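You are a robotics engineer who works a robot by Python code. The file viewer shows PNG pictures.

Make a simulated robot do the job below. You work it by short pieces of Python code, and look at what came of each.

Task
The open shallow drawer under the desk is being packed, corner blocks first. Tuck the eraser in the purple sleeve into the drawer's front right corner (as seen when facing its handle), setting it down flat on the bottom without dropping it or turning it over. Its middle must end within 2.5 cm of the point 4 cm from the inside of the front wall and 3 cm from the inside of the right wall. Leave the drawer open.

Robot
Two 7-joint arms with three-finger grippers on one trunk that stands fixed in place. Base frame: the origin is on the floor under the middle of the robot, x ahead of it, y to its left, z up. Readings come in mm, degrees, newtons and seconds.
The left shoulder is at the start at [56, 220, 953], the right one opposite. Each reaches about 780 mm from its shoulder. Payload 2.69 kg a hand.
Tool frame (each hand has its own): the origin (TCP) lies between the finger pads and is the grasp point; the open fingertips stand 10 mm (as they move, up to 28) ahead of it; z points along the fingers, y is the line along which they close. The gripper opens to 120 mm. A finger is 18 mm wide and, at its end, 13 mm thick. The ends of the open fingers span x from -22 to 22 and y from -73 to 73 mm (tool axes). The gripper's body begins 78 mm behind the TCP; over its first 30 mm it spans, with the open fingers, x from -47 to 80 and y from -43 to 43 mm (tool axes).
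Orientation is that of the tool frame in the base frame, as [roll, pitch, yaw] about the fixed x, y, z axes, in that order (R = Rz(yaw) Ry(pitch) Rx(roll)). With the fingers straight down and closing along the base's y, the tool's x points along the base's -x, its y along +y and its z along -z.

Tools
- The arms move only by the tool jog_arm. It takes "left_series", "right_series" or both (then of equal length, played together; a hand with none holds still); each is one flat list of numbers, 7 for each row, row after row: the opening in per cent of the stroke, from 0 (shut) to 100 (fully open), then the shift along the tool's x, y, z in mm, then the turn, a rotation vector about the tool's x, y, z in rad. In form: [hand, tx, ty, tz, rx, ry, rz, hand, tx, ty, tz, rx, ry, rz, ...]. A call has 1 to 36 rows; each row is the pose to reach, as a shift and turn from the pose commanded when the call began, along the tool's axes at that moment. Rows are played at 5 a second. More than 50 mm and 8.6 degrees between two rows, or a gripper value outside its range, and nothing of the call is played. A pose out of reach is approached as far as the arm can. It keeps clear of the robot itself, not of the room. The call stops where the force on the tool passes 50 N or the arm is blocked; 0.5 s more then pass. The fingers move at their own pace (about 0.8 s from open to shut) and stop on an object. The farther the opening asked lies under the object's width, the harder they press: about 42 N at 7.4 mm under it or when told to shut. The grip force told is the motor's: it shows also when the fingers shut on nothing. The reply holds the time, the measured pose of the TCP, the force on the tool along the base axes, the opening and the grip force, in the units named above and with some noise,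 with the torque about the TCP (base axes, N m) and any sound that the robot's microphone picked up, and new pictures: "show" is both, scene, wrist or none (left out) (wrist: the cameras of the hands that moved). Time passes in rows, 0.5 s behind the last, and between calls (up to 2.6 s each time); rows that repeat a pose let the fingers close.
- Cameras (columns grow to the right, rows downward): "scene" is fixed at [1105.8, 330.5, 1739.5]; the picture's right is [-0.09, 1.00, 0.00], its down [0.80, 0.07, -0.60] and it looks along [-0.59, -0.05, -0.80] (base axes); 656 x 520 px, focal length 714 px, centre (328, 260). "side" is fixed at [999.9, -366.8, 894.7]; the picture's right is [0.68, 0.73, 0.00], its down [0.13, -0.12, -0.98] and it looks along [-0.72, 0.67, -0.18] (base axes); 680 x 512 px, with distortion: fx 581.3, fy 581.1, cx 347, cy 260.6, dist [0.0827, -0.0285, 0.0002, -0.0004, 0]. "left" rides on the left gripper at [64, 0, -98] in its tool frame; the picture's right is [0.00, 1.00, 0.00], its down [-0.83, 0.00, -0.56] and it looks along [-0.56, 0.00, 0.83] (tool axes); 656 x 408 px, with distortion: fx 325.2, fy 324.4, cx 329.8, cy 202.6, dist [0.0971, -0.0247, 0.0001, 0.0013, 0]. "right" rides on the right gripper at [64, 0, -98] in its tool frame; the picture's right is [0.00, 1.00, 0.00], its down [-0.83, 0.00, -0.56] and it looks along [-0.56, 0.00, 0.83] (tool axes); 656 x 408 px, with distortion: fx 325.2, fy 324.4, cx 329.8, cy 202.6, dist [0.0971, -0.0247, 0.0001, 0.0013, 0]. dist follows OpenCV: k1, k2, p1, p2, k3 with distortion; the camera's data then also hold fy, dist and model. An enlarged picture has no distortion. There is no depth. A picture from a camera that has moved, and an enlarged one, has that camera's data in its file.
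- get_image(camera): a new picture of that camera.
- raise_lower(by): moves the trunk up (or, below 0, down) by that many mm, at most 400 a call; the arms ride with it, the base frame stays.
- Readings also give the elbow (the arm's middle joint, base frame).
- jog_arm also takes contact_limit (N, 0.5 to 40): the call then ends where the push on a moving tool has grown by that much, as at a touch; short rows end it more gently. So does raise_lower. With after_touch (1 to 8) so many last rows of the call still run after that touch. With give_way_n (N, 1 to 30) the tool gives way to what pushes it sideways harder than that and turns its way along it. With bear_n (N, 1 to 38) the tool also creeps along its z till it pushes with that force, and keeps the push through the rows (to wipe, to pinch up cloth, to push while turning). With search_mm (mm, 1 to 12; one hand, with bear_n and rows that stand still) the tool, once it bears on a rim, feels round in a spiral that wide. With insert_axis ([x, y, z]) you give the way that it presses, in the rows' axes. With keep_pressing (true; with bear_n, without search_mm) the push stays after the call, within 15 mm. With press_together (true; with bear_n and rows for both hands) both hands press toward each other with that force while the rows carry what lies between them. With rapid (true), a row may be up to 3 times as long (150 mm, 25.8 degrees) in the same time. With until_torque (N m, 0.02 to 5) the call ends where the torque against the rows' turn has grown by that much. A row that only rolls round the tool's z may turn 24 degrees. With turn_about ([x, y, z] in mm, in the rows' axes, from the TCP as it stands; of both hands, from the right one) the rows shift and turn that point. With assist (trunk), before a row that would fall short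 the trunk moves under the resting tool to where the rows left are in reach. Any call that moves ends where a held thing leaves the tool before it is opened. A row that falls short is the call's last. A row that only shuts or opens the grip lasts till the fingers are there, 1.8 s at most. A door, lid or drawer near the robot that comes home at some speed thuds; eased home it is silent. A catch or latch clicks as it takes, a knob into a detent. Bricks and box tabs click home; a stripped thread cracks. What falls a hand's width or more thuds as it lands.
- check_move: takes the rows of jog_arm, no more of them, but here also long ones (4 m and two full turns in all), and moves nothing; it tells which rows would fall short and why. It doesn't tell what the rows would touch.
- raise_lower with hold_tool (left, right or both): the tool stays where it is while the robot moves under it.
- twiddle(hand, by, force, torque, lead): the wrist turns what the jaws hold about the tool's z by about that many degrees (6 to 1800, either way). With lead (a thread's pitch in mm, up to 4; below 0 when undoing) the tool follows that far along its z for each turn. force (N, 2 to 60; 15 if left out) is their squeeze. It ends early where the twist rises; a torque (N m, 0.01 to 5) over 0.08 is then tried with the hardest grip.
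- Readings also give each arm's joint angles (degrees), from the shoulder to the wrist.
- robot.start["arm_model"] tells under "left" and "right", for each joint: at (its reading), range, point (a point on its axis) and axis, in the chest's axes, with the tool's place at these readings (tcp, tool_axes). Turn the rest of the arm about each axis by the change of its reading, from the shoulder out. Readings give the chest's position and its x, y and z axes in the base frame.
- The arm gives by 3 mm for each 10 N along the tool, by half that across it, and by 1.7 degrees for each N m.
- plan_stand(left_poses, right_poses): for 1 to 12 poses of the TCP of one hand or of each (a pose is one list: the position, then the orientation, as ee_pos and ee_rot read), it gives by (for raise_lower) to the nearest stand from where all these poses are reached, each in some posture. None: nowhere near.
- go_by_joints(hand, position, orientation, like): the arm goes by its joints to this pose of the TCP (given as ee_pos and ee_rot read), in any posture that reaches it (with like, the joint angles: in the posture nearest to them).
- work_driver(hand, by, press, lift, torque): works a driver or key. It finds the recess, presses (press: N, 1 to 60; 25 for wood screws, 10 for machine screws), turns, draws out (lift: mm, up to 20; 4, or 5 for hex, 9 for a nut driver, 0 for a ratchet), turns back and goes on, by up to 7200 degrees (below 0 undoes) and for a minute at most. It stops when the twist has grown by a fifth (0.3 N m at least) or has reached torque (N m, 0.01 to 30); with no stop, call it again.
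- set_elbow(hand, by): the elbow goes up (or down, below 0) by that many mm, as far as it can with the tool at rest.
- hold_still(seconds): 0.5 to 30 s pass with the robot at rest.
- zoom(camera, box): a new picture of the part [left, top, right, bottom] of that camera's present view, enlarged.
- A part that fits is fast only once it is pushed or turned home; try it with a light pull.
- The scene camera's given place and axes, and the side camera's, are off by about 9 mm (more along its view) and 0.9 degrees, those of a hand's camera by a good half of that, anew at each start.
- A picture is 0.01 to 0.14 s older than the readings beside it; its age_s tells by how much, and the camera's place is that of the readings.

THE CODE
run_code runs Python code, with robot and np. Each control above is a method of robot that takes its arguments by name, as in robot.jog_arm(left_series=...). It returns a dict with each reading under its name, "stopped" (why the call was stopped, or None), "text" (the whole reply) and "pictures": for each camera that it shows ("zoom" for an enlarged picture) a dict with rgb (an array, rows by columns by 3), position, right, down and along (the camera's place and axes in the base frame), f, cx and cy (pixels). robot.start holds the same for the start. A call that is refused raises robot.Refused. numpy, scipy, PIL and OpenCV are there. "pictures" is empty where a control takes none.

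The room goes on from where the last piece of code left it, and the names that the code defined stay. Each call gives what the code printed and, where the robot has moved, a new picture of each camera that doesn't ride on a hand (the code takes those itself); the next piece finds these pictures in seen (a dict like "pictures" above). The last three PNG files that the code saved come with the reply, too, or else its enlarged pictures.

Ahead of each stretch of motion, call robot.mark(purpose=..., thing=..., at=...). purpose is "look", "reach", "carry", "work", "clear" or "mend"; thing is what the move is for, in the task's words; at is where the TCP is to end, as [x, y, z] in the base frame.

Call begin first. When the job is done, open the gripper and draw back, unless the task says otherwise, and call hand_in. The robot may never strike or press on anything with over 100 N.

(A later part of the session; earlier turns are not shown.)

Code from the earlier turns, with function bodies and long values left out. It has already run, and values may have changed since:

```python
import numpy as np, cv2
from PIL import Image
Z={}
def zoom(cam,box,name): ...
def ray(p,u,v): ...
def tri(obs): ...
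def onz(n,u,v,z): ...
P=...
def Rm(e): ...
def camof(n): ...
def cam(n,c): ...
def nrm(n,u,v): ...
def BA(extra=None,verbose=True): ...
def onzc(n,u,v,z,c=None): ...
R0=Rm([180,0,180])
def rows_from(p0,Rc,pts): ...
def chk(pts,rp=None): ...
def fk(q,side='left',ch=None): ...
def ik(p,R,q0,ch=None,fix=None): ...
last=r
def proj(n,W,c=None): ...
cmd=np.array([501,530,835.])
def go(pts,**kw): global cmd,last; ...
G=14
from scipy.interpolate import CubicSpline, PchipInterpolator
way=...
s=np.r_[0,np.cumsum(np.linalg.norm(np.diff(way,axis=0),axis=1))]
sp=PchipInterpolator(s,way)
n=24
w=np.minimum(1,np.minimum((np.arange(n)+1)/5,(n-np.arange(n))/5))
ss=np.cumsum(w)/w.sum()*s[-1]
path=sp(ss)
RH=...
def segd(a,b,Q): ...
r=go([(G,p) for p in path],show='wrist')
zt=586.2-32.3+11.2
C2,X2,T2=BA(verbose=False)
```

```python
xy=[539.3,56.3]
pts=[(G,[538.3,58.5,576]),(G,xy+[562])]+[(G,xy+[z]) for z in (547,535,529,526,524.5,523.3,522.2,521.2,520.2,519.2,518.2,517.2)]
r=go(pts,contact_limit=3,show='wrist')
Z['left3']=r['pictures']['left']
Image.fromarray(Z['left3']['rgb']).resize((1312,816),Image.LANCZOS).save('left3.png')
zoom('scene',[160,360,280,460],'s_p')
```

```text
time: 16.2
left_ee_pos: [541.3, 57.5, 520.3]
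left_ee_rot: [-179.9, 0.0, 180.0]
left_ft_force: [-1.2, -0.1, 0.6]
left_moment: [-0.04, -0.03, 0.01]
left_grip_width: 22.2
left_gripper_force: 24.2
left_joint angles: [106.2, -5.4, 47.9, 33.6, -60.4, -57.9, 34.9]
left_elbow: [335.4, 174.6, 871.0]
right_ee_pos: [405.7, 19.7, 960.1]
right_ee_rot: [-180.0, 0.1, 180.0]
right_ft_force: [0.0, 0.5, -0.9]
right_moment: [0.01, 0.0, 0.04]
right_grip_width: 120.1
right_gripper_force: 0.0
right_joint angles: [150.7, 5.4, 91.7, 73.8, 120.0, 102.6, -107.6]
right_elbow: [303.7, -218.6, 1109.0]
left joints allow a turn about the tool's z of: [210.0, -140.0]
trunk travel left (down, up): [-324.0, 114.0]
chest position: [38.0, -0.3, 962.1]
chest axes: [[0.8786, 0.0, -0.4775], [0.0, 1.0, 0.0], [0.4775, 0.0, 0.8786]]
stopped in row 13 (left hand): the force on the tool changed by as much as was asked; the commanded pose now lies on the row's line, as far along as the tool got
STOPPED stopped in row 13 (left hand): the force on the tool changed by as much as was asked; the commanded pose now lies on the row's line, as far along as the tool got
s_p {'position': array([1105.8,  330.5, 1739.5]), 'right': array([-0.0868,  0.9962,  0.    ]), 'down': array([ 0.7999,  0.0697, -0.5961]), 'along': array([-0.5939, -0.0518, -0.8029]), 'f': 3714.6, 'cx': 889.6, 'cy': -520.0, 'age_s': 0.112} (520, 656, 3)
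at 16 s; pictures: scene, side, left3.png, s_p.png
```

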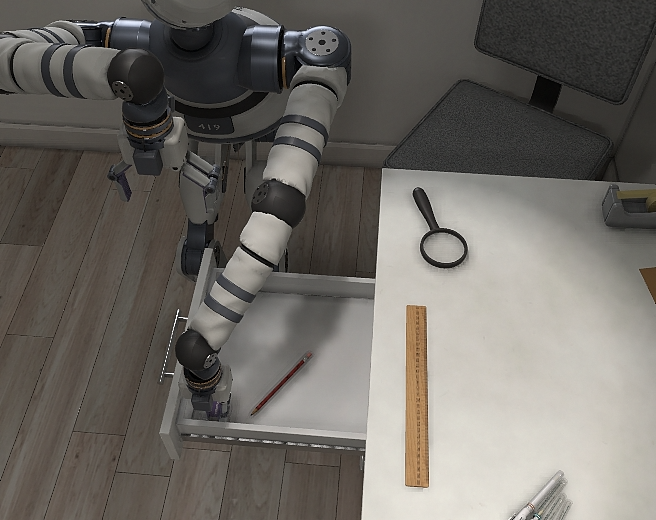

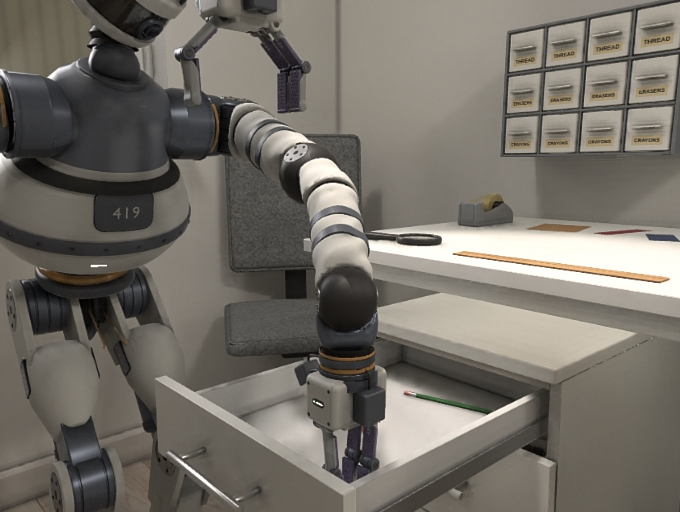

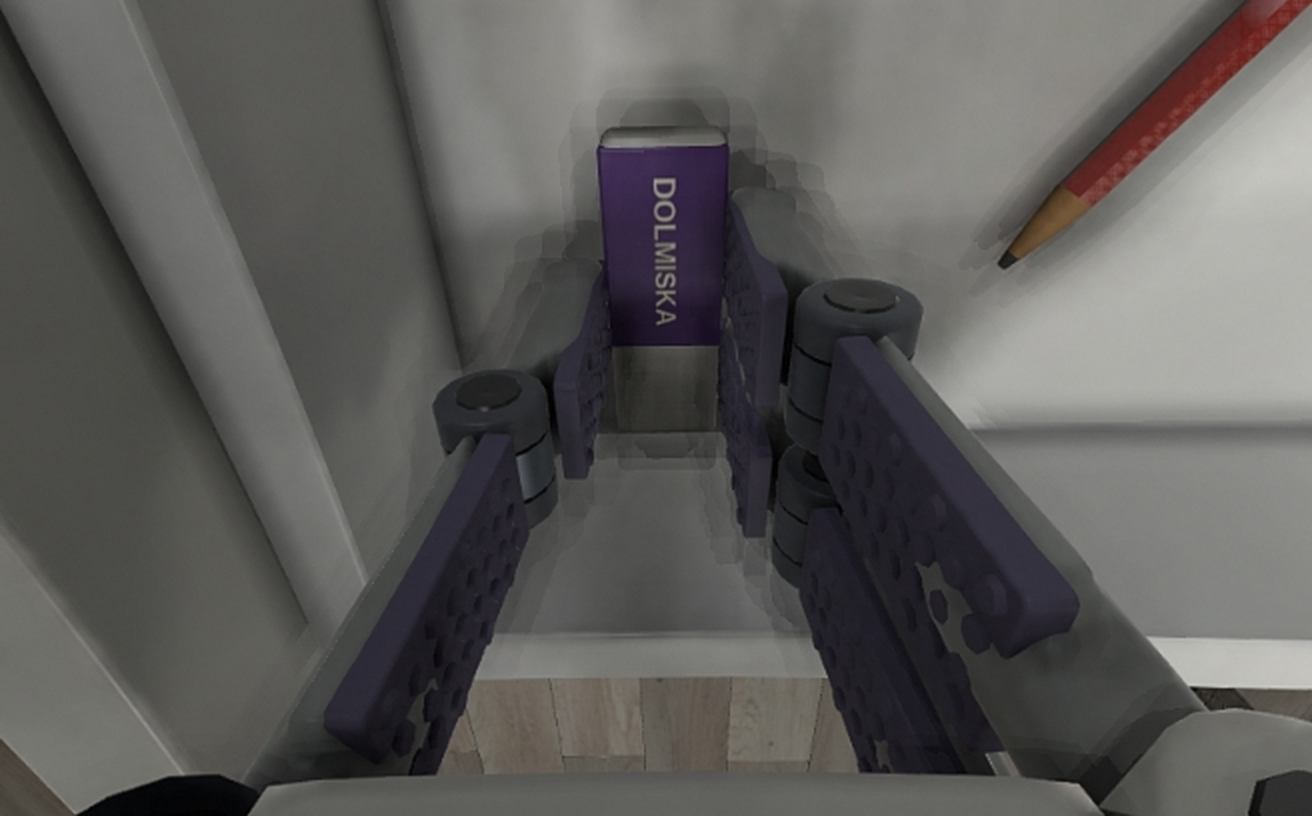

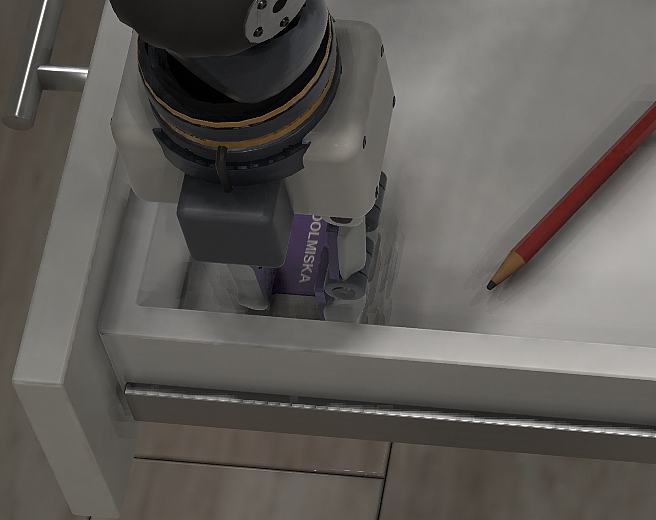

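```python
cmd=np.array([539.3,56.3,519.5])
O=28
pts=[(O,cmd.tolist()),(O,[539.3,56.3,523]),(O,[539.3,56.3,533]),(O,[539,57,550]),(O,[538,60,572]),(O,[535,70,596]),(O,[530,88,618]),(50,[523,110,640]),(80,[515,132,660]),(100,[508,150,676]),(100,[503,162,686]),(100,[500,168,690])]
c=robot.check_move(left_series=rows_from(cmd,R0,[(g,p,R0) for g,p in pts]));print(c['text'])
if 'every row' in c['text']:
    robot.mark(purpose="clear",thing="eraser in the purple sleeve",at=[500,168,690])
    r=go(pts,show='wrist')
    Z['left4']=r['pictures']['left']
    Image.fromarray(Z['left4']['rgb']).resize((1312,816),Image.LANCZOS).save('left4.png')
    zoom('scene',[160,360,280,460],'s_f')
    zoom('right',[280,80,440,190],'r_f')
```

```text
every row is in reach
time: 19.7
left_ee_pos: [501.2, 168.6, 691.8]
left_ee_rot: [-179.8, 0.0, 179.9]
left_ft_force: [0.0, 0.4, -0.2]
left_moment: [-0.01, -0.02, 0.03]
left_grip_width: 119.7
left_gripper_force: 0.0
left_joint angles: [140.8, 24.1, 44.9, 85.5, -62.7, -58.9, 45.2]
left_elbow: [318.9, 318.4, 1038.4]
right_ee_pos: [405.8, 19.7, 960.2]
right_ee_rot: [-180.0, 0.0, 180.0]
right_ft_force: [-0.2, 0.2, -1.3]
right_moment: [-0.03, -0.03, -0.01]
right_grip_width: 120.1
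right_gripper_force: 0.0
right_joint angles: [150.4, 5.4, 91.6, 74.0, 119.9, 102.4, -107.6]
right_elbow: [303.6, -217.5, 1108.9]
left joints allow a turn about the tool's z of: [220.0, -190.0]
trunk travel left (down, up): [-324.0, 114.0]
chest position: [38.3, -0.1, 963.8]
chest axes: [[0.8798, 0.0, -0.4753], [0.0, 1.0, 0.0], [0.4753, 0.0, 0.8798]]
s_f {'position': array([1105.8,  330.5, 1739.5]), 'right': array([-0.0868,  0.9962,  0.    ]), 'down': array([ 0.7999,  0.0697, -0.5961]), 'along': array([-0.5939, -0.0518, -0.8029]), 'f': 3714.6, 'cx': 889.6, 'cy': -520.0, 'age_s': 0.125} (520, 656, 3)
r_f {'position': array([ 342.2,   19.5, 1057.6]), 'right': array([-3.5e-03,  1.0e+00, -3.0e-04]), 'down': array([0.8306, 0.0031, 0.5568]), 'along': array([ 0.5569,  0.0017, -0.8306]), 'f': 1231.2, 'cx': 215.9, 'cy': 458.9, 'age_s': 0.135} (412, 656, 3)
at 20 s; pictures: scene, side, left4.png, s_f.png, r_f.png
```

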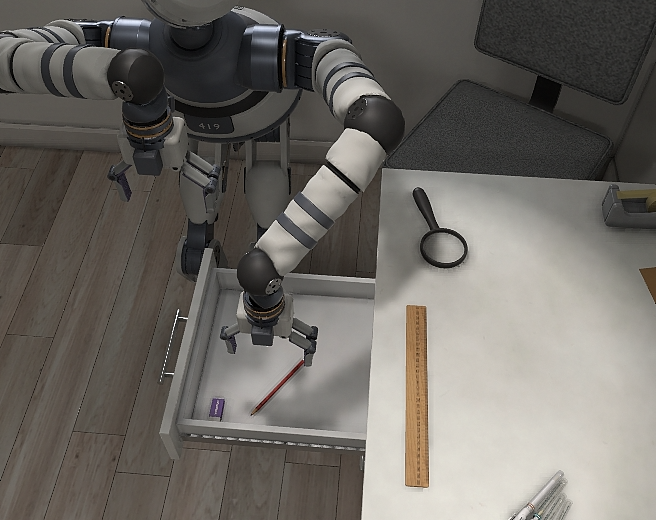

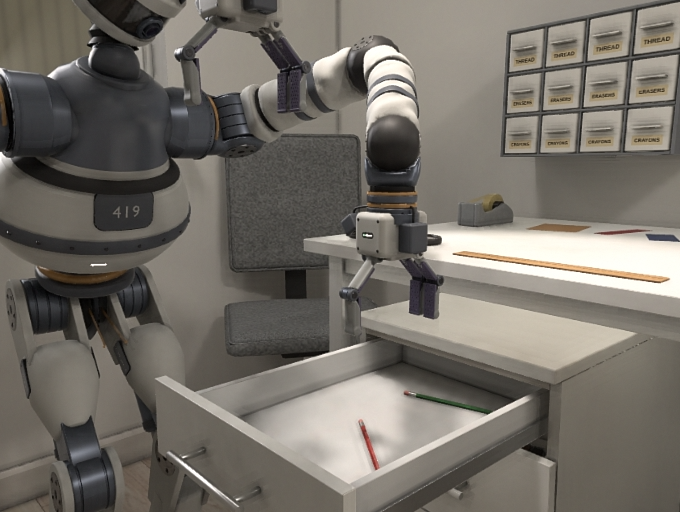

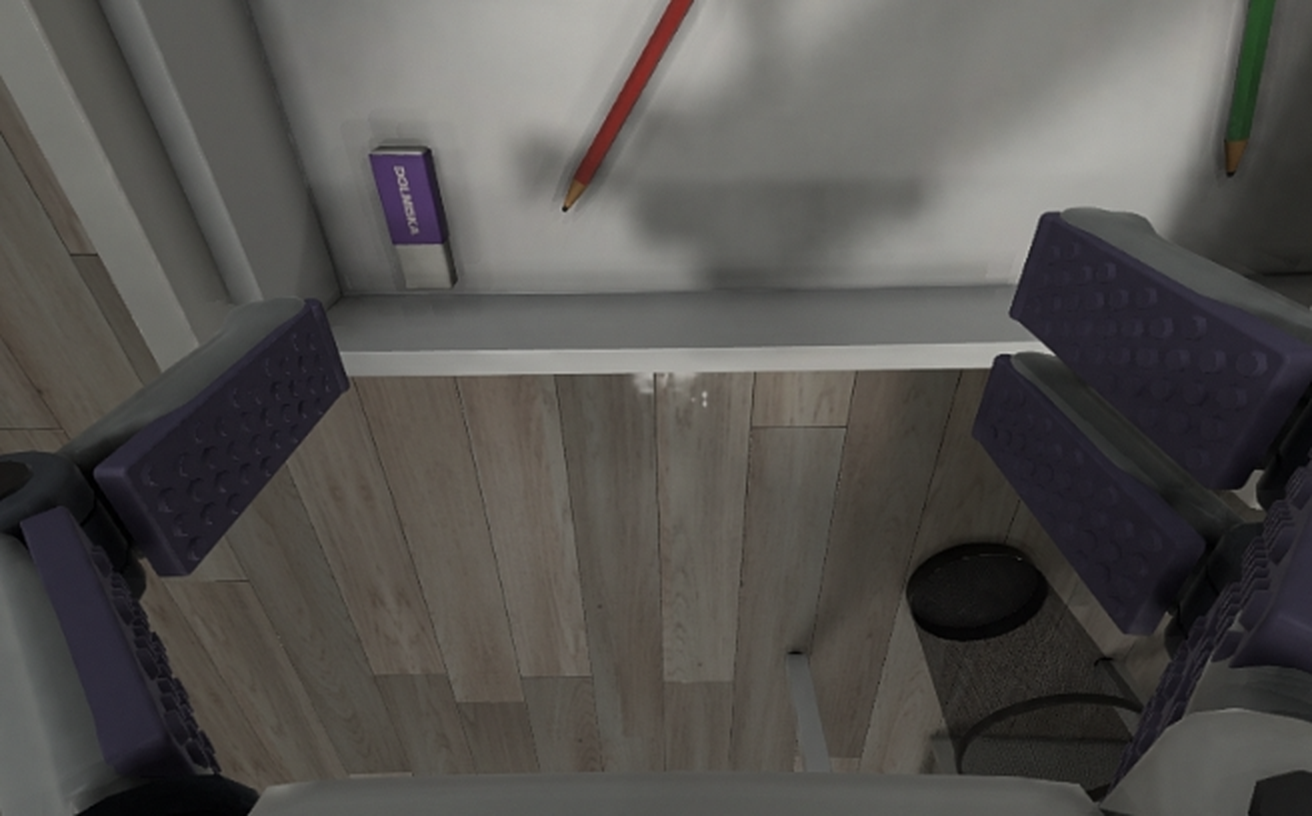

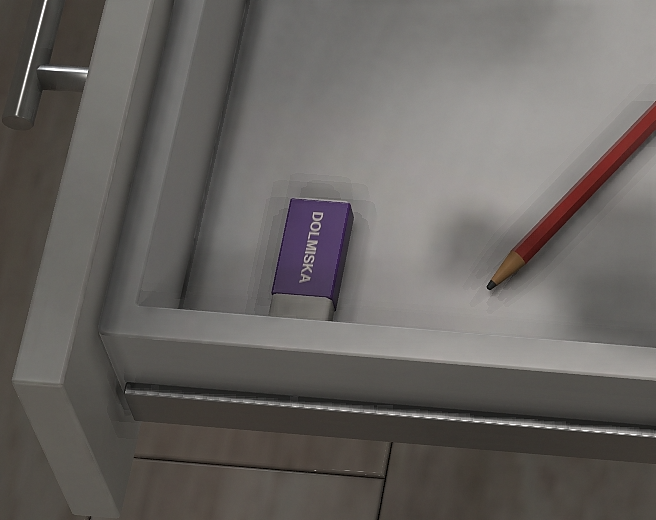

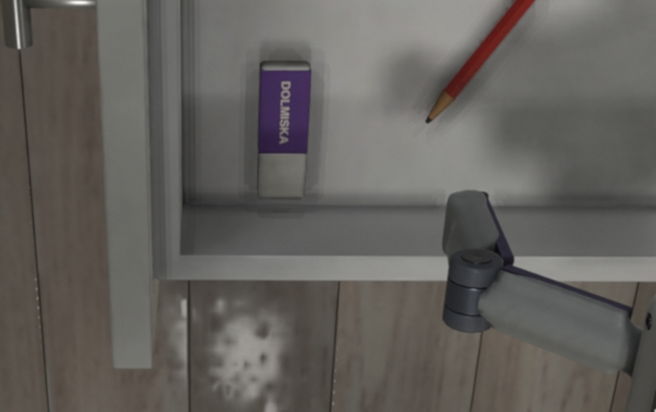

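```python
zf=489.0;zt=zf+11.2
for n,co,cs in [('r_f',(185,205),[(260,70),(310,70),(259,197),(303,197)]),('left4',(342/2,295/2),[(370/2,154/2),(425/2,152/2),(406/2,288/2),(450/2,287/2)])]:
    c=onzc(n,*co,zf,C2);E=np.array([onzc(n,u,v,zt,C2) for u,v in cs]);m=E.mean(0)
    df,dr=m[1]-c[1],c[0]-m[0]
    print(n,'corner',c,'middle',m.round(1),'from front',round(df,1),'from right',round(dr,1),'miss',round(np.hypot(df-40,dr-30),1))
```

```text
r_f corner [574.6  11.  489. ] middle [536.4  55.9 500.2] from front 44.9 from right 38.2 miss 9.5
left4 corner [575.    8.4 489. ] middle [536.7  56.  500.2] from front 47.6 from right 38.3 miss 11.2
at 20 s; pictures: none, as the robot has not moved
```

Request:
hand_in()

```text
Handed in.
```

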